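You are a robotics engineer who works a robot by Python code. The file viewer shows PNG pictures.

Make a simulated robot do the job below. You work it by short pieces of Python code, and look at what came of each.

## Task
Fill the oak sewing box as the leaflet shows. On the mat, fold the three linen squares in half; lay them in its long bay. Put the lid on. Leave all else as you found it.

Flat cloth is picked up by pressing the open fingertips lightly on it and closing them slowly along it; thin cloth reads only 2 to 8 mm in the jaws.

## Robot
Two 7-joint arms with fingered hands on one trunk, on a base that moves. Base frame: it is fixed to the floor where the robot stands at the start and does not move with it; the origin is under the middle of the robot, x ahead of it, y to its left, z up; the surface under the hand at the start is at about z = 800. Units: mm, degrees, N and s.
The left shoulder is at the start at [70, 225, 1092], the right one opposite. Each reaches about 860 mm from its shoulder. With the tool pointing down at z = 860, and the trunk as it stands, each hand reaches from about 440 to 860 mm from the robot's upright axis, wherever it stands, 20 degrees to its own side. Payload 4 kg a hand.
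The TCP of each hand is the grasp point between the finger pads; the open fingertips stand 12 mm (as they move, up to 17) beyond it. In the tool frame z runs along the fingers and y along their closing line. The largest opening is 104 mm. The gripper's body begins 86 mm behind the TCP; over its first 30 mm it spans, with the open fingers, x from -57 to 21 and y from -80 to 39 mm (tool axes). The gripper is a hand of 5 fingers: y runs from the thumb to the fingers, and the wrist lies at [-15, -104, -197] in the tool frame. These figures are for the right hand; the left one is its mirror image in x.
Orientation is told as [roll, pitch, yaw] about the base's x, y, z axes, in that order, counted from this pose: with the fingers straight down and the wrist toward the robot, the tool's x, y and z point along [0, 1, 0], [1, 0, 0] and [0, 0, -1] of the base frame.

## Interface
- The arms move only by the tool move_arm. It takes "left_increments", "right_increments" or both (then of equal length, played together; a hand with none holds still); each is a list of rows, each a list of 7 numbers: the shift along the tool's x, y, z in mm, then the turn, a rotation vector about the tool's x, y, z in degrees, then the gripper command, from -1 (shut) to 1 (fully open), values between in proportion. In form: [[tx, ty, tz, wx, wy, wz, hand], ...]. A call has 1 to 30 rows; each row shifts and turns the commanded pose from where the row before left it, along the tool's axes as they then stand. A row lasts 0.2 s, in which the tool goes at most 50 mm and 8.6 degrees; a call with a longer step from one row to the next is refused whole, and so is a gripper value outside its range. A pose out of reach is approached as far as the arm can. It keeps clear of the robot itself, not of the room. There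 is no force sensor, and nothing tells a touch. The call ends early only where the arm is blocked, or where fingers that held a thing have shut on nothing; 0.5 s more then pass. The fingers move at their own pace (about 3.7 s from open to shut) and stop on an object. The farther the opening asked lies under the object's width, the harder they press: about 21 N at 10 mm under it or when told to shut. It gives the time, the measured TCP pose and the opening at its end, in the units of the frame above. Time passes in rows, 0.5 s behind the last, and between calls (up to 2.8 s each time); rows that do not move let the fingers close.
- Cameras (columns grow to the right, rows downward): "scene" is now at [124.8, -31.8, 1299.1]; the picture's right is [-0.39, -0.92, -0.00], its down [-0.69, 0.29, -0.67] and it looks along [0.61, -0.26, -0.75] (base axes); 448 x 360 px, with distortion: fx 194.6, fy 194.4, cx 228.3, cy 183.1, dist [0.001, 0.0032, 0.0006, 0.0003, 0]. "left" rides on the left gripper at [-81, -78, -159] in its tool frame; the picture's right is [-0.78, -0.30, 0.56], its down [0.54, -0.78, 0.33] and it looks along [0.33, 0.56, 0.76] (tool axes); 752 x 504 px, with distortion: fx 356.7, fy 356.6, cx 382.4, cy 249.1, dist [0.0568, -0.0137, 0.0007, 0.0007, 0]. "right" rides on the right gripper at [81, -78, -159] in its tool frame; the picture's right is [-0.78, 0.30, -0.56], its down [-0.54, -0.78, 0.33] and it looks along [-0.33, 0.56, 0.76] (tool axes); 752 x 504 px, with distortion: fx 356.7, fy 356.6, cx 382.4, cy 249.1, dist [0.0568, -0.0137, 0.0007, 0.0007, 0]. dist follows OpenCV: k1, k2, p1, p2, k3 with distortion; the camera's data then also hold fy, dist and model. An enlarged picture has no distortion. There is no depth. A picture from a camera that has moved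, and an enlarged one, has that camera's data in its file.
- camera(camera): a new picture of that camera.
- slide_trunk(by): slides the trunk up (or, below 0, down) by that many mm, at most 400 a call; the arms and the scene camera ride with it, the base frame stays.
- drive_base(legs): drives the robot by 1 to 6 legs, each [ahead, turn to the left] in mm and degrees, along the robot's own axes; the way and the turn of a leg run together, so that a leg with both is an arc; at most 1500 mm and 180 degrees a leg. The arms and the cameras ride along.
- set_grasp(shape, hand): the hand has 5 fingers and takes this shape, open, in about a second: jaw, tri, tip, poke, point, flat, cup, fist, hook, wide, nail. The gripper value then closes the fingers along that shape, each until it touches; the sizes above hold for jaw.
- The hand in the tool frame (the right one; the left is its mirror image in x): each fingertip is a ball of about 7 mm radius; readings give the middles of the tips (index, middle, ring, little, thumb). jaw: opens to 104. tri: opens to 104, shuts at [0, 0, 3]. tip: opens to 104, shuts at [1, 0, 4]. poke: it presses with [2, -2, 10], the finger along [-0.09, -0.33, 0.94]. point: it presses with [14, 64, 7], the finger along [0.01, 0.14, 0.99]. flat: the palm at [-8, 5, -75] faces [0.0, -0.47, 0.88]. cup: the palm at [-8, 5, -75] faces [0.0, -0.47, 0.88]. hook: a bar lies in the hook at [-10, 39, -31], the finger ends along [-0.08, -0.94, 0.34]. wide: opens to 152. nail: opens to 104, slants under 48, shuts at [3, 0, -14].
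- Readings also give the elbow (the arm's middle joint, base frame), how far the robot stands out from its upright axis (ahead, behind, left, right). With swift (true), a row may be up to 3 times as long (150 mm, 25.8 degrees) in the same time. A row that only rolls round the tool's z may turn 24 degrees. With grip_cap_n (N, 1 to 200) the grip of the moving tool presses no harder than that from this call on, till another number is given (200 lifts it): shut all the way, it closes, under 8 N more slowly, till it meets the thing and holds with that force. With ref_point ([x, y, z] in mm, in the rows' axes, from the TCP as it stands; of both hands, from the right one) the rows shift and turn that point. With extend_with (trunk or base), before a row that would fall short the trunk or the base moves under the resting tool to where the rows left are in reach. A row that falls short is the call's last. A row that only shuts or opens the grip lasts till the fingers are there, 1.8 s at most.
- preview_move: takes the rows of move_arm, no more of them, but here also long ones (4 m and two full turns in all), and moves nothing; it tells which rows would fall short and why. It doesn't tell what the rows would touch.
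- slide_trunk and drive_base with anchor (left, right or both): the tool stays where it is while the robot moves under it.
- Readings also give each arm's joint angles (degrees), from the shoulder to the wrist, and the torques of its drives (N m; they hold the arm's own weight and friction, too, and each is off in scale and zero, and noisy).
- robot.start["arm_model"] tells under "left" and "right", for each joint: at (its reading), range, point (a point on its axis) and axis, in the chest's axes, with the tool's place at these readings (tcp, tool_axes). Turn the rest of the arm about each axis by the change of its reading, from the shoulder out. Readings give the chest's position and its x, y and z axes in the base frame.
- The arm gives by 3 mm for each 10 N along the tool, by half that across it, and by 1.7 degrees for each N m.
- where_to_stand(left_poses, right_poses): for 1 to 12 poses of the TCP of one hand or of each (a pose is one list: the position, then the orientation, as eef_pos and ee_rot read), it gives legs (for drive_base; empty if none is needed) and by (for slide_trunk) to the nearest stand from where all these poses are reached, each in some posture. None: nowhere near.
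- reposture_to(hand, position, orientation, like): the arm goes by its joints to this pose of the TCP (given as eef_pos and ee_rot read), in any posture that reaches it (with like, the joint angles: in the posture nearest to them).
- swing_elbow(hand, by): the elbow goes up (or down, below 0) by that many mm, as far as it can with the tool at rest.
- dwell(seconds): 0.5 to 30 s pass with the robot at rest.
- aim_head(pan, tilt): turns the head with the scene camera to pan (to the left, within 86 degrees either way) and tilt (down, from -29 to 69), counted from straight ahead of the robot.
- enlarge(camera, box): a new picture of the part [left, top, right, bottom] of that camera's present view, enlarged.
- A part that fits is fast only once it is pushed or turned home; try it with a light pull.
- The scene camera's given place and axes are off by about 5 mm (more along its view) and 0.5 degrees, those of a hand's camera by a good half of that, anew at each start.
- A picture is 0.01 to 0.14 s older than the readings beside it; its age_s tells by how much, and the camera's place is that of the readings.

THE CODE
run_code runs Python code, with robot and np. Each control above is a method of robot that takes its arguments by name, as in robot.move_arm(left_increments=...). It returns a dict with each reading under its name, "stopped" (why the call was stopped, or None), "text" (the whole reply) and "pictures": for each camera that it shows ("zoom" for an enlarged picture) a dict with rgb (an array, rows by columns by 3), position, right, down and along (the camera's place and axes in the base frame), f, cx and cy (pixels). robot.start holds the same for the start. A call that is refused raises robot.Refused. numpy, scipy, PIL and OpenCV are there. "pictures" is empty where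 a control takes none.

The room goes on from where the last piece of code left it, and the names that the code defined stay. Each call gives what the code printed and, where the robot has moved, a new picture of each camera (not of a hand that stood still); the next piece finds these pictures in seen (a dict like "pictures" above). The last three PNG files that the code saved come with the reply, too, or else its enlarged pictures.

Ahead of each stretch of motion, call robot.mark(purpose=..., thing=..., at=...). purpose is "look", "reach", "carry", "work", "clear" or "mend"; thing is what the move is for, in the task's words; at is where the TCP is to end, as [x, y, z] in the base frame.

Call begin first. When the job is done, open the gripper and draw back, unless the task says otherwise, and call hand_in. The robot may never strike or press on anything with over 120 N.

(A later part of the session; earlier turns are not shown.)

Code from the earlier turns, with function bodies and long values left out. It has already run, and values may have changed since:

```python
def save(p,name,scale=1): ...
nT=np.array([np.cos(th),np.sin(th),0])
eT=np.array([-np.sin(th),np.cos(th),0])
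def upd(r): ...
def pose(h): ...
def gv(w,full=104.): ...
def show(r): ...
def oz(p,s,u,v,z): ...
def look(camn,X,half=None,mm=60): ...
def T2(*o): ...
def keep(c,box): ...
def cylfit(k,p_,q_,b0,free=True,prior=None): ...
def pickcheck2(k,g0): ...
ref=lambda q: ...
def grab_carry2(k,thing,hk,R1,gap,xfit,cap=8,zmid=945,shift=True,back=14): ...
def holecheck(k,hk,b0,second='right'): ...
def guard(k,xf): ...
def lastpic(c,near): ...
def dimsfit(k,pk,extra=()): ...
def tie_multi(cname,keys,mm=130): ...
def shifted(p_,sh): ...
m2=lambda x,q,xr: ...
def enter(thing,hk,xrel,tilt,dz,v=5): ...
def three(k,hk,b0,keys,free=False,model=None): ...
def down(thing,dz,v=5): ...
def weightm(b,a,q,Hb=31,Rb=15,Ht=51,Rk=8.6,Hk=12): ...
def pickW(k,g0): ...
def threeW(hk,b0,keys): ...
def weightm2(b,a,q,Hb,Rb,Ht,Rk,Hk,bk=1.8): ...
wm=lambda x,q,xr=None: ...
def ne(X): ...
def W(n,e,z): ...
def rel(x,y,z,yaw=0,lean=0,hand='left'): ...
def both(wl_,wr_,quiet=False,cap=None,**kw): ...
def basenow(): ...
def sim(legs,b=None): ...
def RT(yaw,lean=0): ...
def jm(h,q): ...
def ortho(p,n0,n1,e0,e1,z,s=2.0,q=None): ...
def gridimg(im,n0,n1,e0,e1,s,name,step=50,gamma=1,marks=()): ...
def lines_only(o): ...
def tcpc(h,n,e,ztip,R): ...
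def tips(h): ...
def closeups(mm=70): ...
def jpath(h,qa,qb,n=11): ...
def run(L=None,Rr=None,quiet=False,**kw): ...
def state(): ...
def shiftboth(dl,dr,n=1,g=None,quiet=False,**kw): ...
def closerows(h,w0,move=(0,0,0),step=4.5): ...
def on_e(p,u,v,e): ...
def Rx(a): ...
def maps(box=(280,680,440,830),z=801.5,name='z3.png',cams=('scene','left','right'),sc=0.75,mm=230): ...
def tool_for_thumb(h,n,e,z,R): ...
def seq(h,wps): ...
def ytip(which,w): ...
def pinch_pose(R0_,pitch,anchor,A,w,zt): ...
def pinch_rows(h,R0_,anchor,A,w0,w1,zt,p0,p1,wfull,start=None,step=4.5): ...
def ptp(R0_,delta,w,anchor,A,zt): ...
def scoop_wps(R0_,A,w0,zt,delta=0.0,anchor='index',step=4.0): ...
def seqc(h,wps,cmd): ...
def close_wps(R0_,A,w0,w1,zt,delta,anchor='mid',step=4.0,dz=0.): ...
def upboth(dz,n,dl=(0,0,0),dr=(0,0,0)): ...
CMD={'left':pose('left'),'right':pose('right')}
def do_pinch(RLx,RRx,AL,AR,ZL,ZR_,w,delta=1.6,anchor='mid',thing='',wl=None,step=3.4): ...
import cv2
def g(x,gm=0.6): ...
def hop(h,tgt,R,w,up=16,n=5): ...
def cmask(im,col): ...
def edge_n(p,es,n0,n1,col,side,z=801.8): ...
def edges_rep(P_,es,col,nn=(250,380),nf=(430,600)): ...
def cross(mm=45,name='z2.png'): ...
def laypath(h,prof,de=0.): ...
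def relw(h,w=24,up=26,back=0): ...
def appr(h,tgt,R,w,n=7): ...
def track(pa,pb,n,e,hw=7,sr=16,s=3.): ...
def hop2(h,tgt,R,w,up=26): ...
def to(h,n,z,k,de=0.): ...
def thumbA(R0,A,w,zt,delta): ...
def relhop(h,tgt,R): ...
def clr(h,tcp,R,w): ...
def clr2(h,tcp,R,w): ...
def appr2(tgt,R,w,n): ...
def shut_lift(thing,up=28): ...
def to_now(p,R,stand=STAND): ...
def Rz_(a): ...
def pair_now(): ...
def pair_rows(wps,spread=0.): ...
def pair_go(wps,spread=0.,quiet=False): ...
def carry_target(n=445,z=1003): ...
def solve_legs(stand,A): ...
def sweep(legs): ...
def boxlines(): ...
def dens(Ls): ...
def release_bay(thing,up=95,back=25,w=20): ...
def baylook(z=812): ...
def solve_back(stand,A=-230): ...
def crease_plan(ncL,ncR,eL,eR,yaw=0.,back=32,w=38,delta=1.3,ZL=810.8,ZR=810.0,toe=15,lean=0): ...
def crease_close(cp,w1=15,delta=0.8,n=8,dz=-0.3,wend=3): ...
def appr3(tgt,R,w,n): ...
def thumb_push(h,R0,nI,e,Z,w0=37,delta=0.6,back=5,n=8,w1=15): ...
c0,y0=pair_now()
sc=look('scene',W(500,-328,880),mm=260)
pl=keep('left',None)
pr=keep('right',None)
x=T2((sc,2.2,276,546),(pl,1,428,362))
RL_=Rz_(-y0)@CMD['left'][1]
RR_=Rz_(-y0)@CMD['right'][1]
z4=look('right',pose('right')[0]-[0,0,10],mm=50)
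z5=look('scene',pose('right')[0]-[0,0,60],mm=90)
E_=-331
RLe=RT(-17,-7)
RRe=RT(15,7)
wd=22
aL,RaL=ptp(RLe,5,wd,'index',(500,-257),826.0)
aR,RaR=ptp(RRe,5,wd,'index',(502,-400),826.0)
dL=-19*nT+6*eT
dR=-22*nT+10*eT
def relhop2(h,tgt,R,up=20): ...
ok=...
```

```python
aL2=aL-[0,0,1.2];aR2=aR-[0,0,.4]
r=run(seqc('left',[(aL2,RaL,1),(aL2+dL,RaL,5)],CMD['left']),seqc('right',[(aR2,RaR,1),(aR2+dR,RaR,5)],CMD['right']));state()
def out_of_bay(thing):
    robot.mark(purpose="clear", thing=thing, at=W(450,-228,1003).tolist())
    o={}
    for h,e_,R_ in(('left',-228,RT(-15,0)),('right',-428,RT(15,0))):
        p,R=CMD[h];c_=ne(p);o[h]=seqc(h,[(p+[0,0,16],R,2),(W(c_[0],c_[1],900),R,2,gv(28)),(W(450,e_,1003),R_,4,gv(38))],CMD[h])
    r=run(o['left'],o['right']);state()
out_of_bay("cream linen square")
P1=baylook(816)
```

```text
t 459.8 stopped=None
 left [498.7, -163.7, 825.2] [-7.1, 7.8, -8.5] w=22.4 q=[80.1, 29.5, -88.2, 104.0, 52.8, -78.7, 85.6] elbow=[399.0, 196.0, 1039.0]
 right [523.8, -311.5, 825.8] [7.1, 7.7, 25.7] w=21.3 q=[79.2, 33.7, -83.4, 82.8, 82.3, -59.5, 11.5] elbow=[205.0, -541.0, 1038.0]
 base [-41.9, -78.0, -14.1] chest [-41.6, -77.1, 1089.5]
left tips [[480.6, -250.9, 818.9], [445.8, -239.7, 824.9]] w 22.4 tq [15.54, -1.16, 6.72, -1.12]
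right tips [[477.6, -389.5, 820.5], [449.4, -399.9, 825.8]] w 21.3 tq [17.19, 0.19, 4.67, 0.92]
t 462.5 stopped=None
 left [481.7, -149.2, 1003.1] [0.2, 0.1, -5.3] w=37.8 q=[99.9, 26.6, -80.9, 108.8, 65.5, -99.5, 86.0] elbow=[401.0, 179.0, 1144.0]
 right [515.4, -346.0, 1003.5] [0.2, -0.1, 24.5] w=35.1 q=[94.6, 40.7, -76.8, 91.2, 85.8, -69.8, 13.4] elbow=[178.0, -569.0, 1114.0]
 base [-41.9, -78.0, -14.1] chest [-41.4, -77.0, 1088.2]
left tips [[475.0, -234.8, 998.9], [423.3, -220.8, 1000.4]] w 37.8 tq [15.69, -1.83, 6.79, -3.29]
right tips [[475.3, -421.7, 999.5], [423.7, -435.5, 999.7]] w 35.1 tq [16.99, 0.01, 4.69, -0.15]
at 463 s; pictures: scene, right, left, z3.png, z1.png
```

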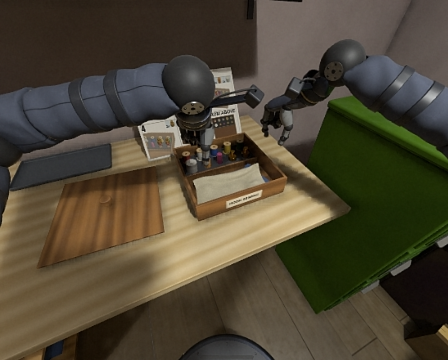

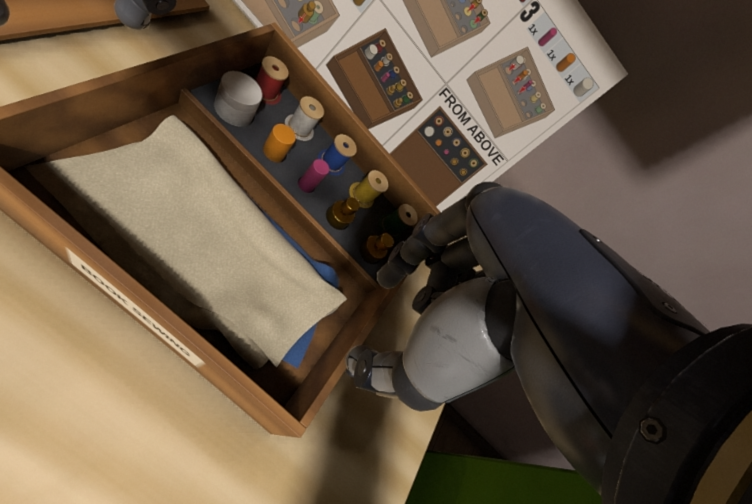

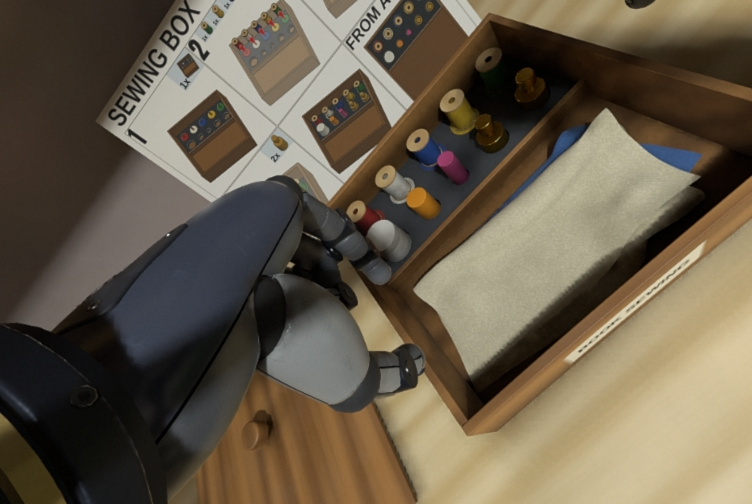

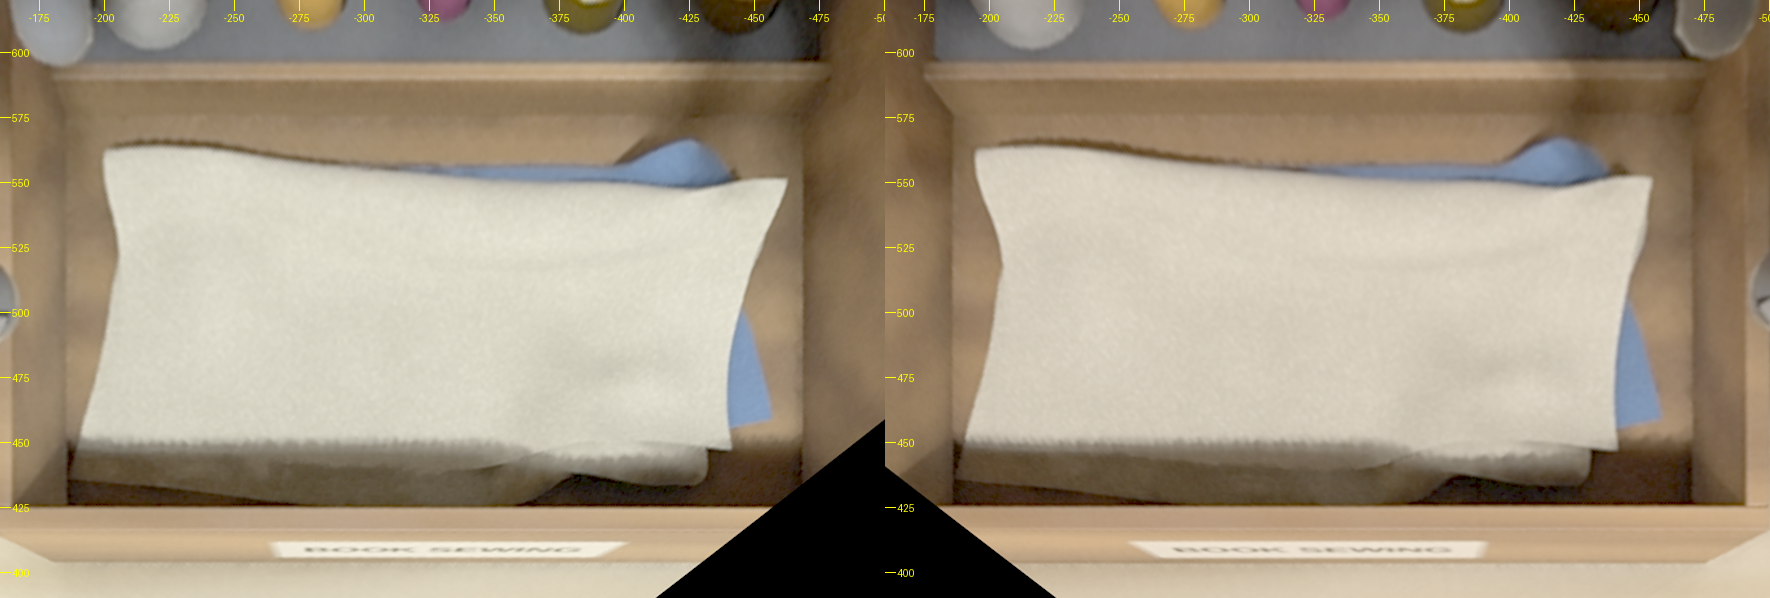

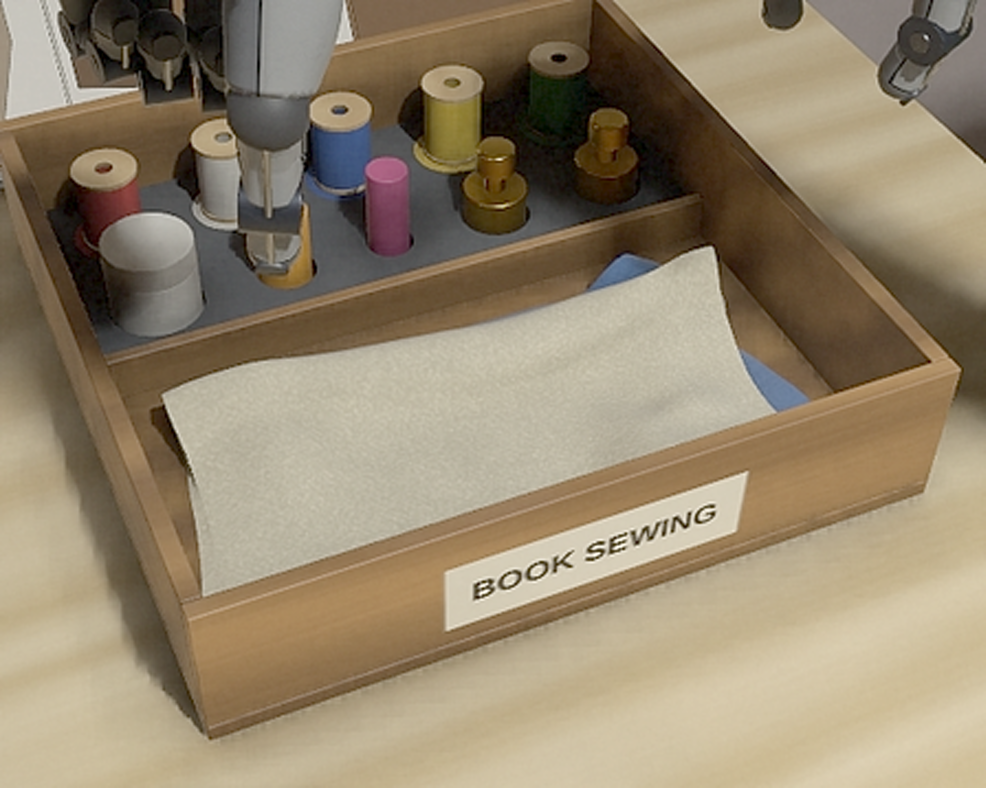

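```python
legs=solve_back((-52,690,-6));print(legs,sim(legs)[1])
robot.mark(purpose="reach", thing="red linen square, crease", at=W(505,712,812).tolist())
r=robot.drive_base(legs=legs);upd(r);show(r);state()
CMD['left']=pose('left');CMD['right']=pose('right');print(ne(np.array(basenow())*[1,1,0]),basenow()[2]-9.7)
B=(360,610,450,780)
P0=maps(box=B,z=808,sc=0.9)
ims=[look('left',W(520,720,808),mm=60),look('right',W(545,510,808),mm=60),look('right',W(520,720,808),mm=60),look('left',W(545,510,808),mm=60)]
A=[cv2.resize(g(x,.55),(752,503)) for x in ims];save(np.vstack([np.hstack(A[:2]),np.hstack(A[2:])]),'z2.png',1.0)
```

```text
[[-230, -76.6], [-580.0, 0], [0, 94.2]] [(-154.0, 119.0, -100.2), (-52.0, 690.0, -100.2), (-52.0, 690.0, -6.0)]
t 473.2 stopped=None
 left [350.8, 762.7, 1002.8] [0.2, 0.1, 12.3] w=37.8 q=[99.8, 26.5, -80.8, 108.8, 65.3, -99.5, 85.9] elbow=[175.0, 1052.0, 1143.0]
 right [442.0, 585.2, 1003.6] [-0.1, 0.2, 42.7] w=35.1 q=[94.6, 40.5, -76.7, 91.1, 85.8, -70.2, 12.8] elbow=[189.0, 272.0, 1114.0]
 base [-169.0, 670.4, 3.8] chest [-169.8, 673.2, 1088.2]
left tips [[500.4, 694.1, 998.6], [446.9, 691.8, 1000.1]] w 37.8 tq [15.64, -1.74, 6.31, -3.53]
right tips [[556.7, 516.2, 999.5], [511.9, 487.0, 999.9]] w 35.1 tq [16.0, -0.2, 4.79, 0.04]
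[-53.9 692.2   0. ] -5.932805495307264
at 473 s; pictures: scene, right, left, z3.png, z2.png
```

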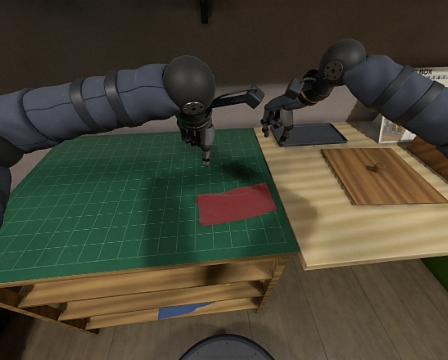

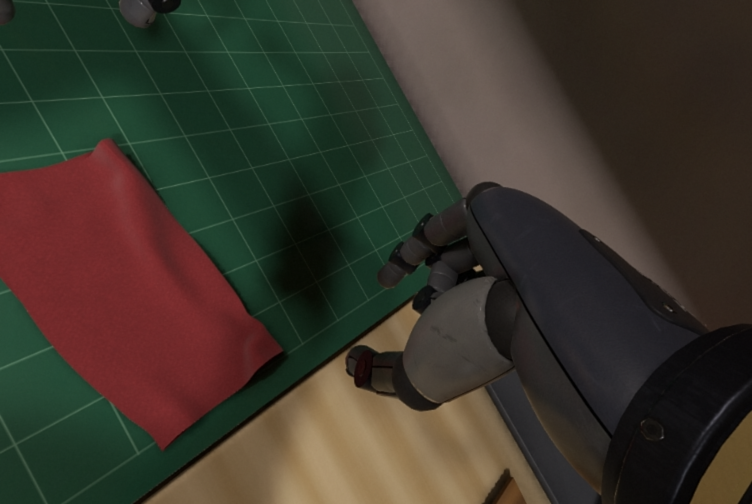

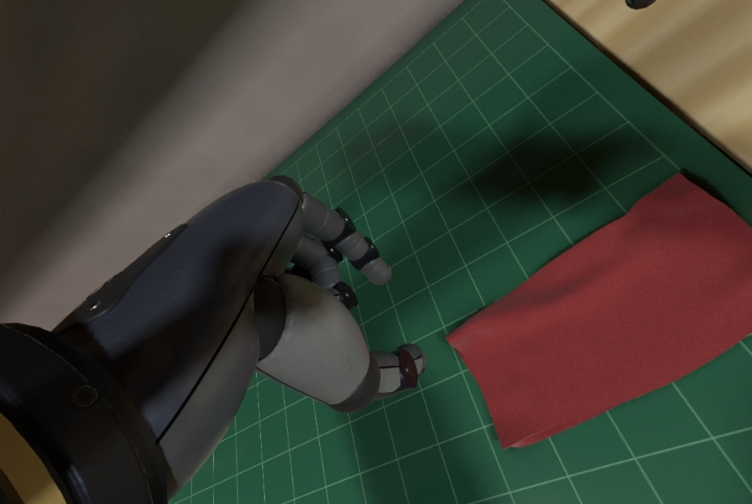

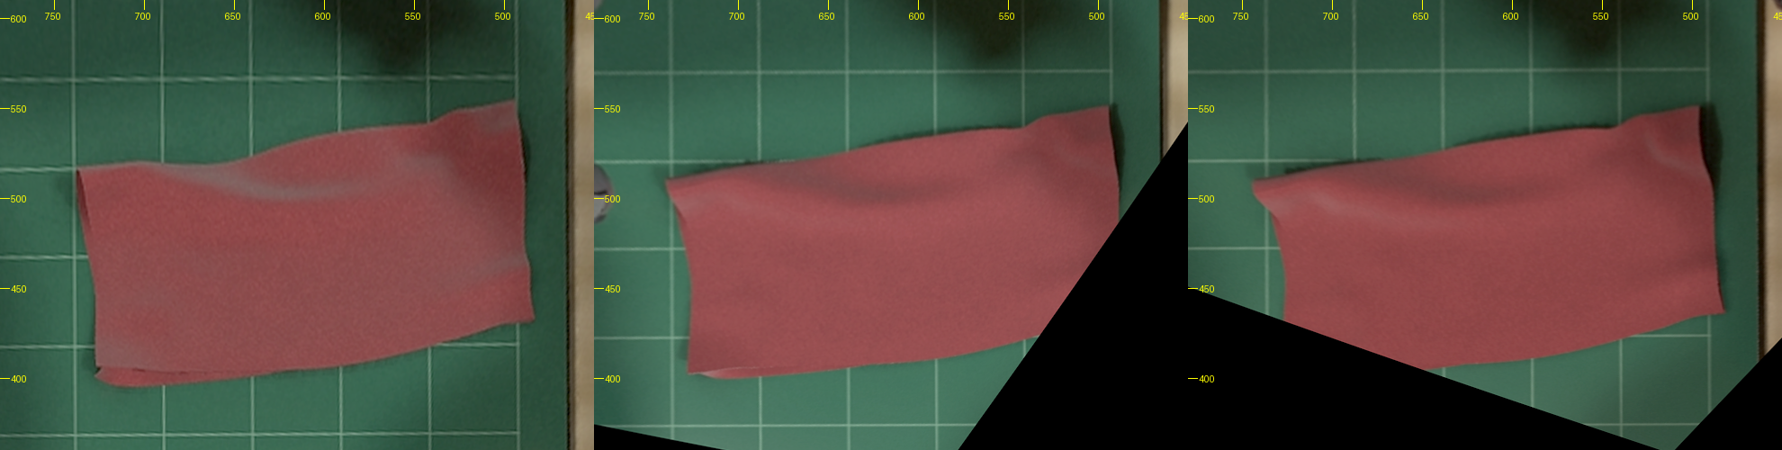

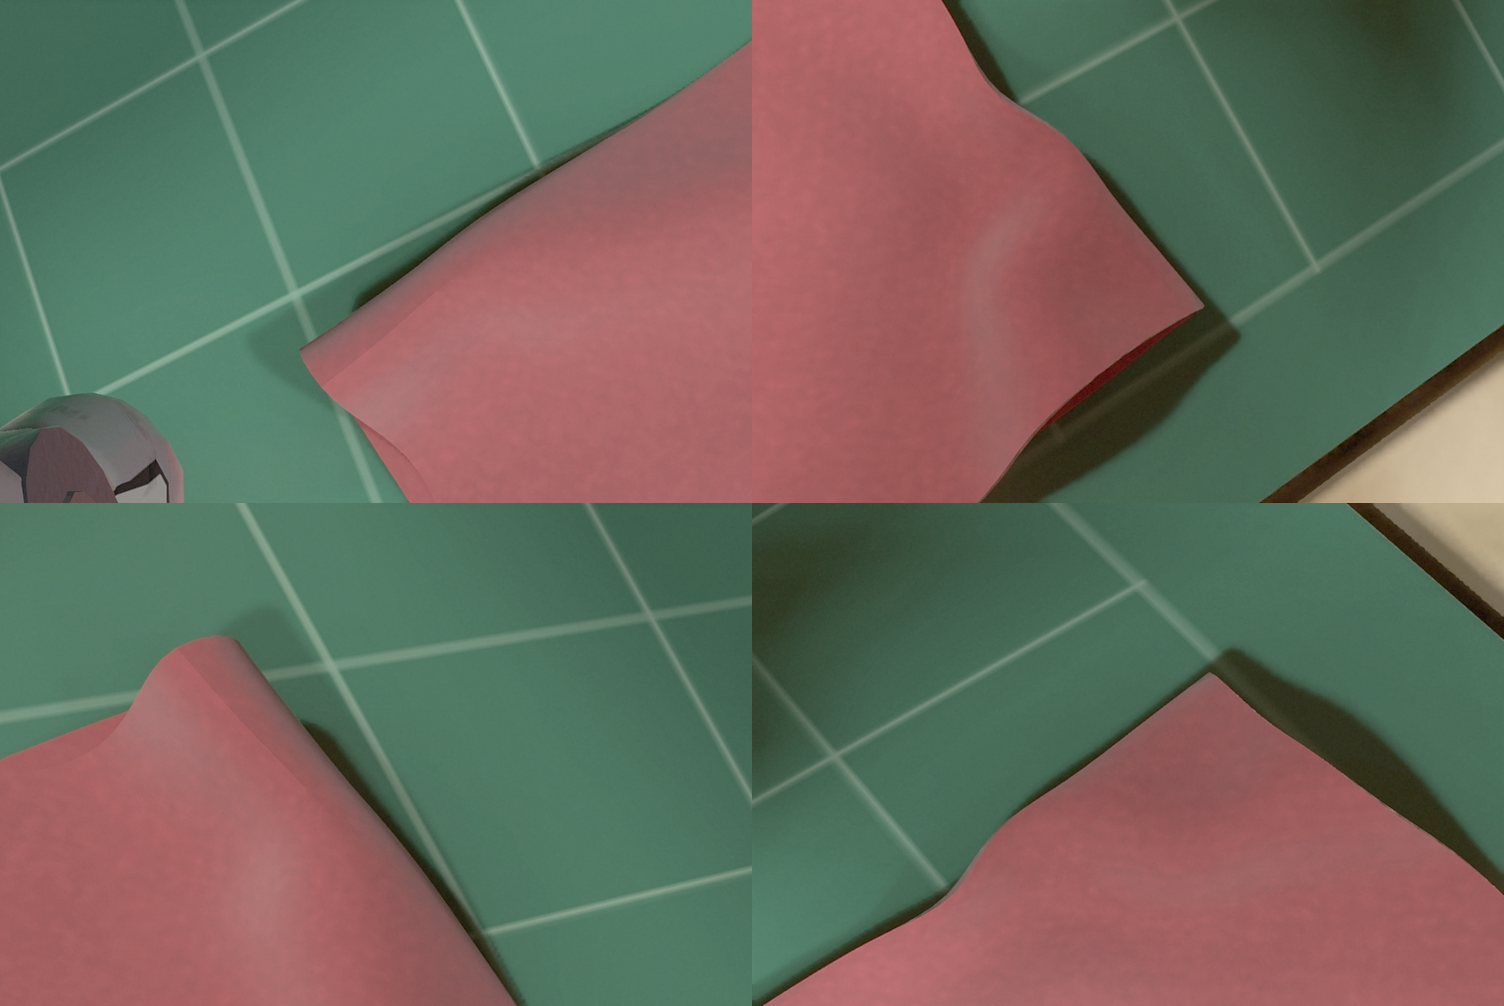

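```python
import inspect
print(state())
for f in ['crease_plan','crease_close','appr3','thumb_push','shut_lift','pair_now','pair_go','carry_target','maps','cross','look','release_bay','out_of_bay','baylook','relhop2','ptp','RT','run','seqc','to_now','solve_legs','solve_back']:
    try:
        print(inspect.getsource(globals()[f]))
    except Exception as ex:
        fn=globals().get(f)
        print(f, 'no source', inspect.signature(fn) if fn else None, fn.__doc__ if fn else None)
```

```text
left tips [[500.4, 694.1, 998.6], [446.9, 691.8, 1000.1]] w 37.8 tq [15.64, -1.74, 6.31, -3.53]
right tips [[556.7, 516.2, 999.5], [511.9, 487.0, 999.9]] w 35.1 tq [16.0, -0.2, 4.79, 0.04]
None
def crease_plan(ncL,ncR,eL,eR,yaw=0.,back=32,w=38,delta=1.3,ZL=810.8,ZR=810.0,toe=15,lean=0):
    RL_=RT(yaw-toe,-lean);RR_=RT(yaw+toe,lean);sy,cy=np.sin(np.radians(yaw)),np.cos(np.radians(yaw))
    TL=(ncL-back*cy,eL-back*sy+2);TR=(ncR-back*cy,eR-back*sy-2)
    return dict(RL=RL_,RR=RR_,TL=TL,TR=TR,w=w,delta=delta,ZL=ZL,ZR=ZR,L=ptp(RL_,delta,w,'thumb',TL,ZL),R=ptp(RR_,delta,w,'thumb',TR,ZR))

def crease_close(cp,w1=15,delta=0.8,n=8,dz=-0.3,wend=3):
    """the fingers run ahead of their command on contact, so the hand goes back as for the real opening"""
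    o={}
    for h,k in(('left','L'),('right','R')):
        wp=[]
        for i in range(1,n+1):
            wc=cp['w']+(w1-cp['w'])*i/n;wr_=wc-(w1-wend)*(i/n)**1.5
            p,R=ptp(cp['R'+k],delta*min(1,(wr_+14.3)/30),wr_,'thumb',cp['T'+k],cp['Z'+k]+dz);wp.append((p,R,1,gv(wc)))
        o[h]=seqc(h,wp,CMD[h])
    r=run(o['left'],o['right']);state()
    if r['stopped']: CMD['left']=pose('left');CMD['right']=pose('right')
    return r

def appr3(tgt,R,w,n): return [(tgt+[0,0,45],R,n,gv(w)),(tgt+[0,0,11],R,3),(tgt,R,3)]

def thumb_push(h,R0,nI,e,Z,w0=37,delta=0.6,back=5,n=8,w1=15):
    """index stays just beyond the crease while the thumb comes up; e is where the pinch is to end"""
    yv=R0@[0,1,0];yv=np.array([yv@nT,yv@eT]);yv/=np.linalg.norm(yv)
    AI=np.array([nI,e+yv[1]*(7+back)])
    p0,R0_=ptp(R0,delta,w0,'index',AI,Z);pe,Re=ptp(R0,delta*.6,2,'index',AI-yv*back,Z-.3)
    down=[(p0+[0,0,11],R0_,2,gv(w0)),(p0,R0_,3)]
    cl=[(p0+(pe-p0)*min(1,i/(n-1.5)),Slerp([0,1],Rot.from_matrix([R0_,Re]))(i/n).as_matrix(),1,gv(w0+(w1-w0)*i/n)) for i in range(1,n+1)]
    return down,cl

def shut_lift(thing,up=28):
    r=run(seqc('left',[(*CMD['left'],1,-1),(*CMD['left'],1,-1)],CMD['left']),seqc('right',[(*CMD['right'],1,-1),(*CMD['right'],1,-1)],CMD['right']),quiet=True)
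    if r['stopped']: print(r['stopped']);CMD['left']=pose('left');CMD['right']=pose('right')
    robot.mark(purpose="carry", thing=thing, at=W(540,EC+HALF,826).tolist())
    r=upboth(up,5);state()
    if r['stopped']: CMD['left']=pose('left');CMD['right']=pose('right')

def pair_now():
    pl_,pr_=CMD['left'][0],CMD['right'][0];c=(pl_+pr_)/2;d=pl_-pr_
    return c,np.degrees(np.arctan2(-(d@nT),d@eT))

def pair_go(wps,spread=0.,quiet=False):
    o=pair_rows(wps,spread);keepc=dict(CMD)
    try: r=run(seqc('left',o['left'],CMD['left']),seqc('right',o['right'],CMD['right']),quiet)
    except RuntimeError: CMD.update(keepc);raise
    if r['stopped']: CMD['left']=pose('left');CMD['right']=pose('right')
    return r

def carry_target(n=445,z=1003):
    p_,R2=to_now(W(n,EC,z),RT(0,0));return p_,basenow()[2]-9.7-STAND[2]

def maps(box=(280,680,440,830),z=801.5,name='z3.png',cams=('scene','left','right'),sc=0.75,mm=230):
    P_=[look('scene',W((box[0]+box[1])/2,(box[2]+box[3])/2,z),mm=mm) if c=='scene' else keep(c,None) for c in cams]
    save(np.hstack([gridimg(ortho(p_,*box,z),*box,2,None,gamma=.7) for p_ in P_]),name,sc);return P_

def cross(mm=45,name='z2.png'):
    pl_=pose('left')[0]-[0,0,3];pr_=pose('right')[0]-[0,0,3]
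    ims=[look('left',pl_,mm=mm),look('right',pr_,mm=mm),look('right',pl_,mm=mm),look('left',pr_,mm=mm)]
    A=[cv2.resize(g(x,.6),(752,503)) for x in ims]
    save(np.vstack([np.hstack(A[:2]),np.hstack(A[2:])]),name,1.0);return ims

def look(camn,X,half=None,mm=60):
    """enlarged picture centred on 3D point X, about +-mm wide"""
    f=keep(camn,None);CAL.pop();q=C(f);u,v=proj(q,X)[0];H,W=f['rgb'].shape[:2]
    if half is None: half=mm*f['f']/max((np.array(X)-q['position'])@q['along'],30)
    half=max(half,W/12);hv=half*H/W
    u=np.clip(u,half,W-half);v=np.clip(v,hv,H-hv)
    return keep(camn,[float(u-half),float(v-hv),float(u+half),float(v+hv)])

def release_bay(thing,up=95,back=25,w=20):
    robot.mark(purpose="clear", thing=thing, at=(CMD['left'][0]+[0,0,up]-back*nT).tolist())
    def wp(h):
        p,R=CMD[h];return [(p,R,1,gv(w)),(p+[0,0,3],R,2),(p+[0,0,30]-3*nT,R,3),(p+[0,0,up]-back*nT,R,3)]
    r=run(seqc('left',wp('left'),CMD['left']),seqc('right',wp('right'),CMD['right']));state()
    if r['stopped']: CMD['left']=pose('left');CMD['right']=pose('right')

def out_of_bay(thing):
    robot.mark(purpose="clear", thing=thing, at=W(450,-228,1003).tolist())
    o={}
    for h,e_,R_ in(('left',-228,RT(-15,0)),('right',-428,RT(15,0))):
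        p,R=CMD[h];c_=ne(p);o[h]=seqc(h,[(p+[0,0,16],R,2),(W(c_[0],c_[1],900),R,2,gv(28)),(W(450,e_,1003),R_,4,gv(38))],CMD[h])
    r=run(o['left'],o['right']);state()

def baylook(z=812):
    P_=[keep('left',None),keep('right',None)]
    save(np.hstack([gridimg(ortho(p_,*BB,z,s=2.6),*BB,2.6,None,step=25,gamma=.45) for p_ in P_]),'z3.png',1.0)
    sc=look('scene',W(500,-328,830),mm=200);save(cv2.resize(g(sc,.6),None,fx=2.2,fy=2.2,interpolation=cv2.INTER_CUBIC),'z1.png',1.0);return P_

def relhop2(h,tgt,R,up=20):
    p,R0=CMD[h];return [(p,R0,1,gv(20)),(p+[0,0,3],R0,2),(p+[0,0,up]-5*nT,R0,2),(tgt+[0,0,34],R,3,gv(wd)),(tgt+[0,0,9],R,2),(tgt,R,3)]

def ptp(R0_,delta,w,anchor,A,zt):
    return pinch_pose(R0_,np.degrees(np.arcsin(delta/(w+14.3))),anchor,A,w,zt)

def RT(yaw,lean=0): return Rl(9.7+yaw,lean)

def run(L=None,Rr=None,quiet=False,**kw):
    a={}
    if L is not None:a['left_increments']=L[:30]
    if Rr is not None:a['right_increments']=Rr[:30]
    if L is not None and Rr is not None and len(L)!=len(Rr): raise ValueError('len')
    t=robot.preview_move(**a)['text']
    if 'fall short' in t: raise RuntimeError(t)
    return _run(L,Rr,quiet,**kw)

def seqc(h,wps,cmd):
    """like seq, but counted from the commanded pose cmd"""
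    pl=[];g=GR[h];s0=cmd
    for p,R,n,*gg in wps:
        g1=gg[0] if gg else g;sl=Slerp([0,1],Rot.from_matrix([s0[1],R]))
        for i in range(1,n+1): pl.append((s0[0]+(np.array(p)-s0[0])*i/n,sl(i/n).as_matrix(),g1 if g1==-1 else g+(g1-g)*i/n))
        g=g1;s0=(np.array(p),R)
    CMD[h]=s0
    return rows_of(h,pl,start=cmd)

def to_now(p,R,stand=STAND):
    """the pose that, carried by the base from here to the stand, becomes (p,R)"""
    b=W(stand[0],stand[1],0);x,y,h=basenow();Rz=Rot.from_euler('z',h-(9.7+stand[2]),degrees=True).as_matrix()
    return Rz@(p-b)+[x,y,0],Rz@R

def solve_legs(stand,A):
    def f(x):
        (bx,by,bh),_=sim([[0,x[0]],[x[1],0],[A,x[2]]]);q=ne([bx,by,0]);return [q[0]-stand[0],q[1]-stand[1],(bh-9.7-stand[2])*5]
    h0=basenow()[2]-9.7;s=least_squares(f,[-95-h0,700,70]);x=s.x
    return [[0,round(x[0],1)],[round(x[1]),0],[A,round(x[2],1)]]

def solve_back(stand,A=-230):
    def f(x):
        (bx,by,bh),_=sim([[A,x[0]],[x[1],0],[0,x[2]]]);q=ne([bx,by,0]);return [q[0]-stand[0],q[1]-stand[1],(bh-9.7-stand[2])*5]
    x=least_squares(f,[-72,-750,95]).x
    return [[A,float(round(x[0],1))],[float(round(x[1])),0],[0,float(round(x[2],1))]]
at 473 s; pictures: none, as the robot has not moved
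```

```python
P_=maps(box=(360,610,450,780),z=803,sc=1.0)
```

```text
at 473 s; pictures: z3.png
```

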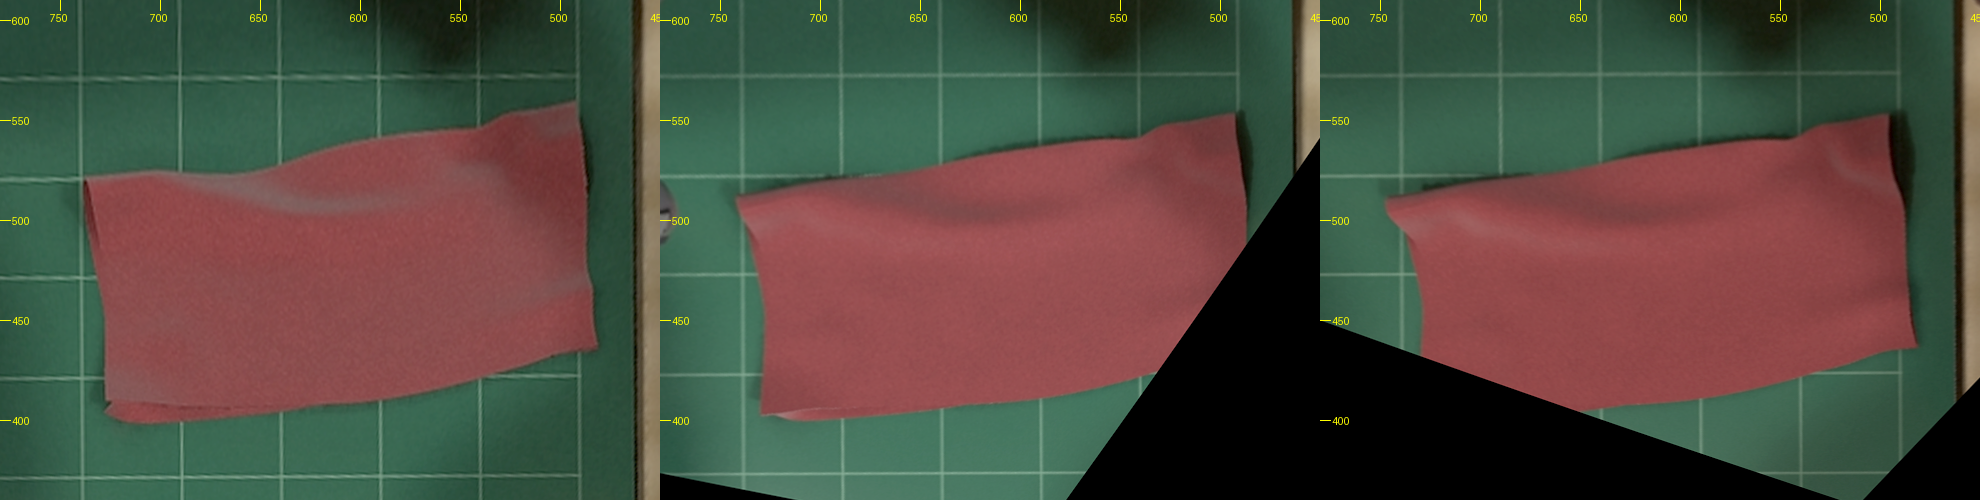

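```python
cp=crease_plan(514,547,713,518,yaw=9)
print(ne(cp['L'][0]),ne(cp['R'][0]))
robot.mark(purpose="reach", thing="folded red linen square", at=cp['L'][0].tolist())
r=run(seqc('left',appr3(*cp['L'],cp['w'],7),CMD['left']),seqc('right',appr3(*cp['R'],cp['w'],7),CMD['right']));state()
P_=maps(box=(380,610,450,780),z=803,sc=1.0);ims=cross()
```

```text
[508.6 707.2 810.8] [539.5 521.7 810. ]
t 476.2 stopped=None
 left [382.5, 782.5, 813.4] [0.2, 1.1, 3.8] w=38.1 q=[80.7, 31.3, -92.3, 105.6, 45.0, -77.6, 80.3] elbow=[163.0, 1076.0, 1041.0]
 right [444.0, 605.1, 812.2] [0.0, 1.0, 33.8] w=35.6 q=[77.8, 38.3, -86.4, 93.3, 62.6, -54.5, 31.1] elbow=[192.0, 282.0, 1033.0]
 base [-169.0, 670.4, 3.7] chest [-170.6, 673.5, 1088.8]
left tips [[534.9, 704.4, 808.7], [481.6, 710.0, 811.2]] w 38.1 tq [13.8, -0.78, 5.35, -0.69]
right tips [[563.8, 531.8, 807.7], [515.1, 509.9, 808.9]] w 35.6 tq [14.84, 0.3, 4.14, 0.71]
at 476 s; pictures: scene, right, left, z3.png, z2.png
```

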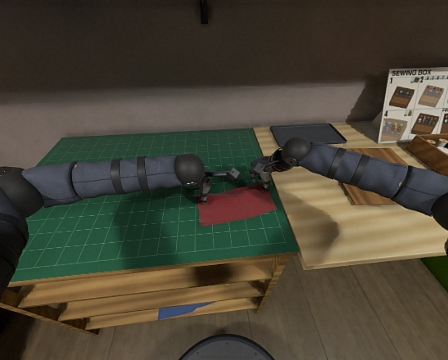

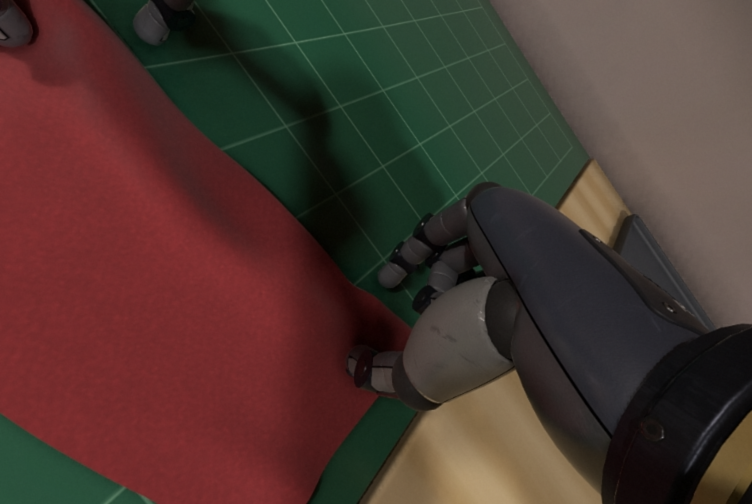

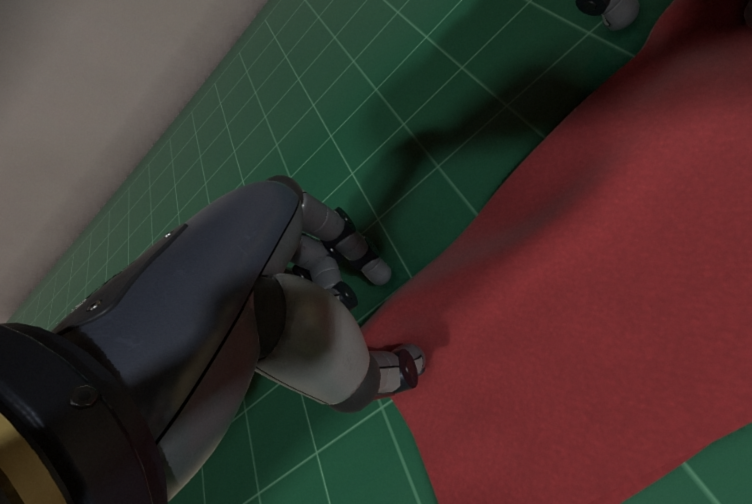

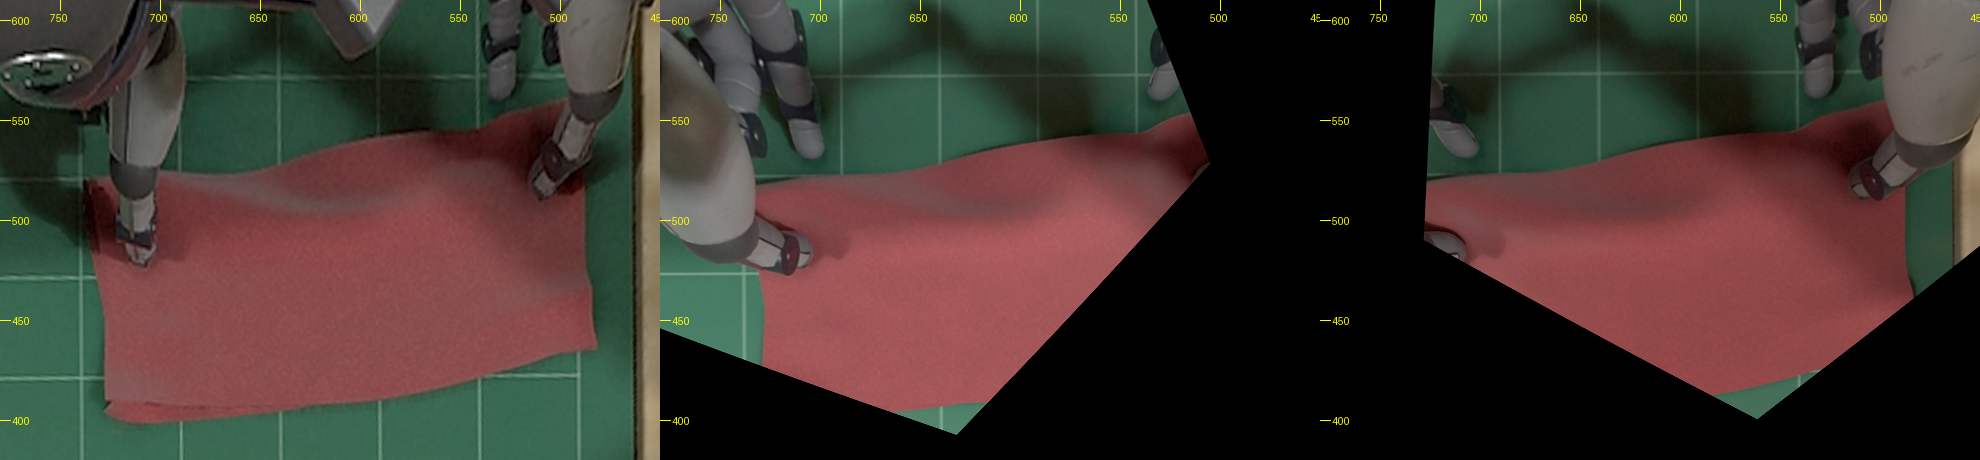

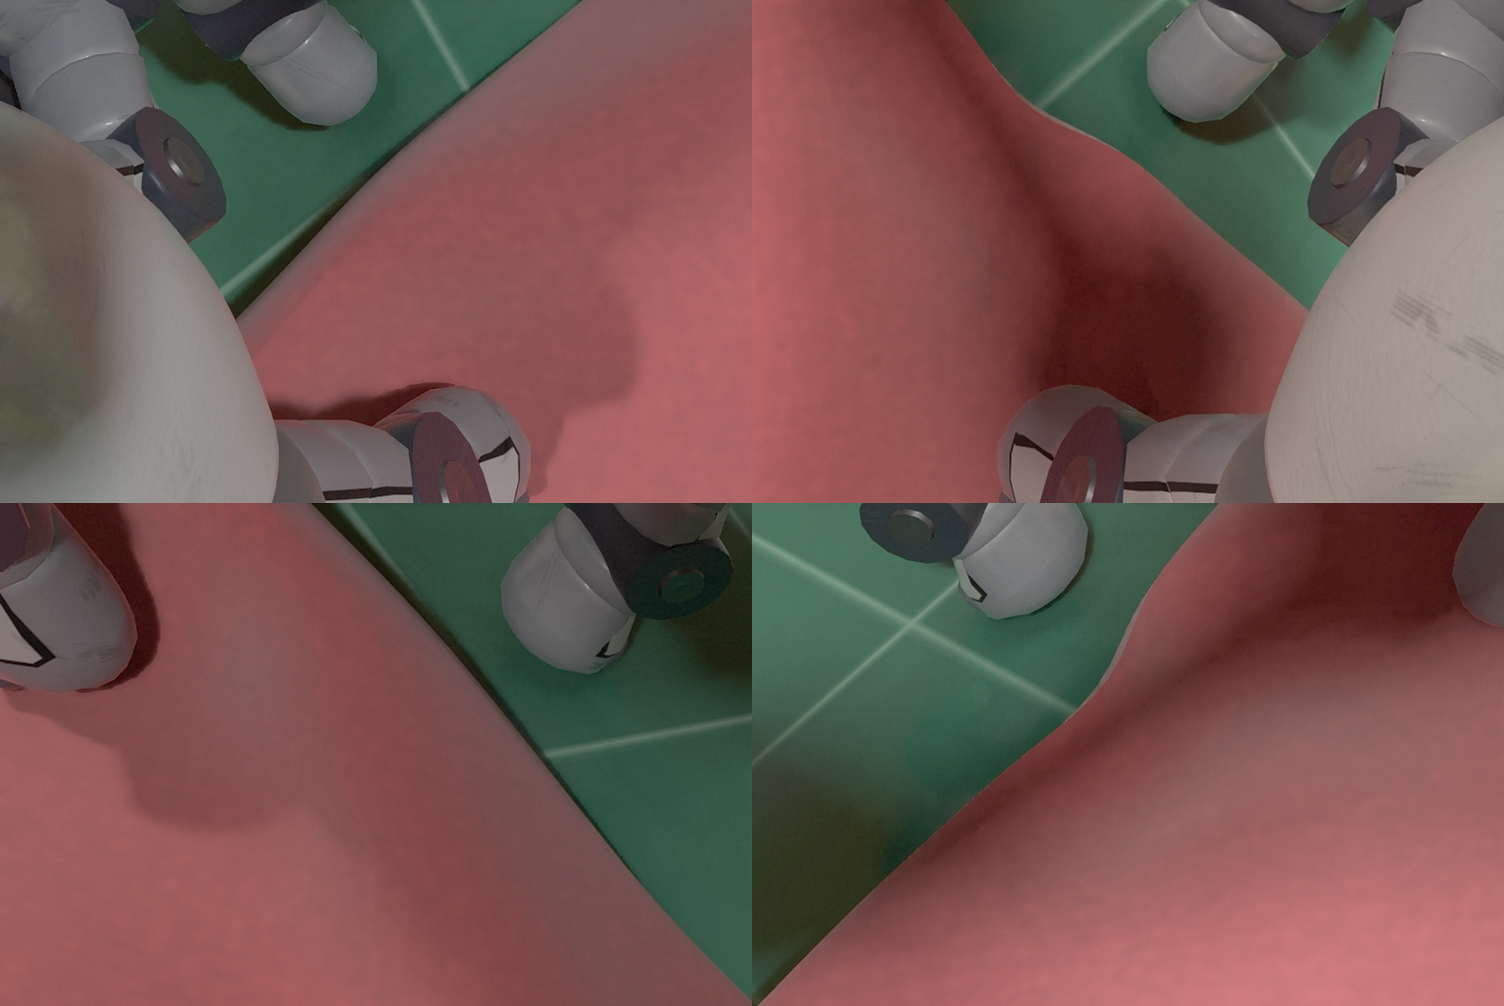

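```python
robot.mark(purpose="work", thing="folded red linen square", at=cp['L'][0].tolist())
r=crease_close(cp,wend=8)
P_=maps(box=(380,610,450,780),z=803,sc=1.0);ims=cross()
```

```text
t 478.3 stopped=None
 left [367.2, 781.6, 811.8] [0.2, 1.5, 3.8] w=13.8 q=[80.2, 32.2, -92.3, 108.7, 44.5, -79.2, 82.0] elbow=[160.0, 1080.0, 1039.0]
 right [431.5, 597.4, 810.7] [0.1, 1.2, 33.8] w=14.6 q=[77.3, 40.5, -86.4, 96.7, 61.7, -55.0, 32.3] elbow=[184.0, 271.0, 1032.0]
 base [-169.0, 670.4, 3.7] chest [-170.2, 673.5, 1088.8]
left tips [[503.2, 706.9, 810.0], [486.1, 709.1, 811.8]] w 13.8 tq [14.27, -0.89, 5.71, -0.63]
right tips [[534.9, 520.9, 807.6], [518.0, 513.4, 809.7]] w 14.6 tq [15.66, 0.45, 4.4, 0.76]
at 479 s; pictures: scene, right, left, z3.png, z2.png
```

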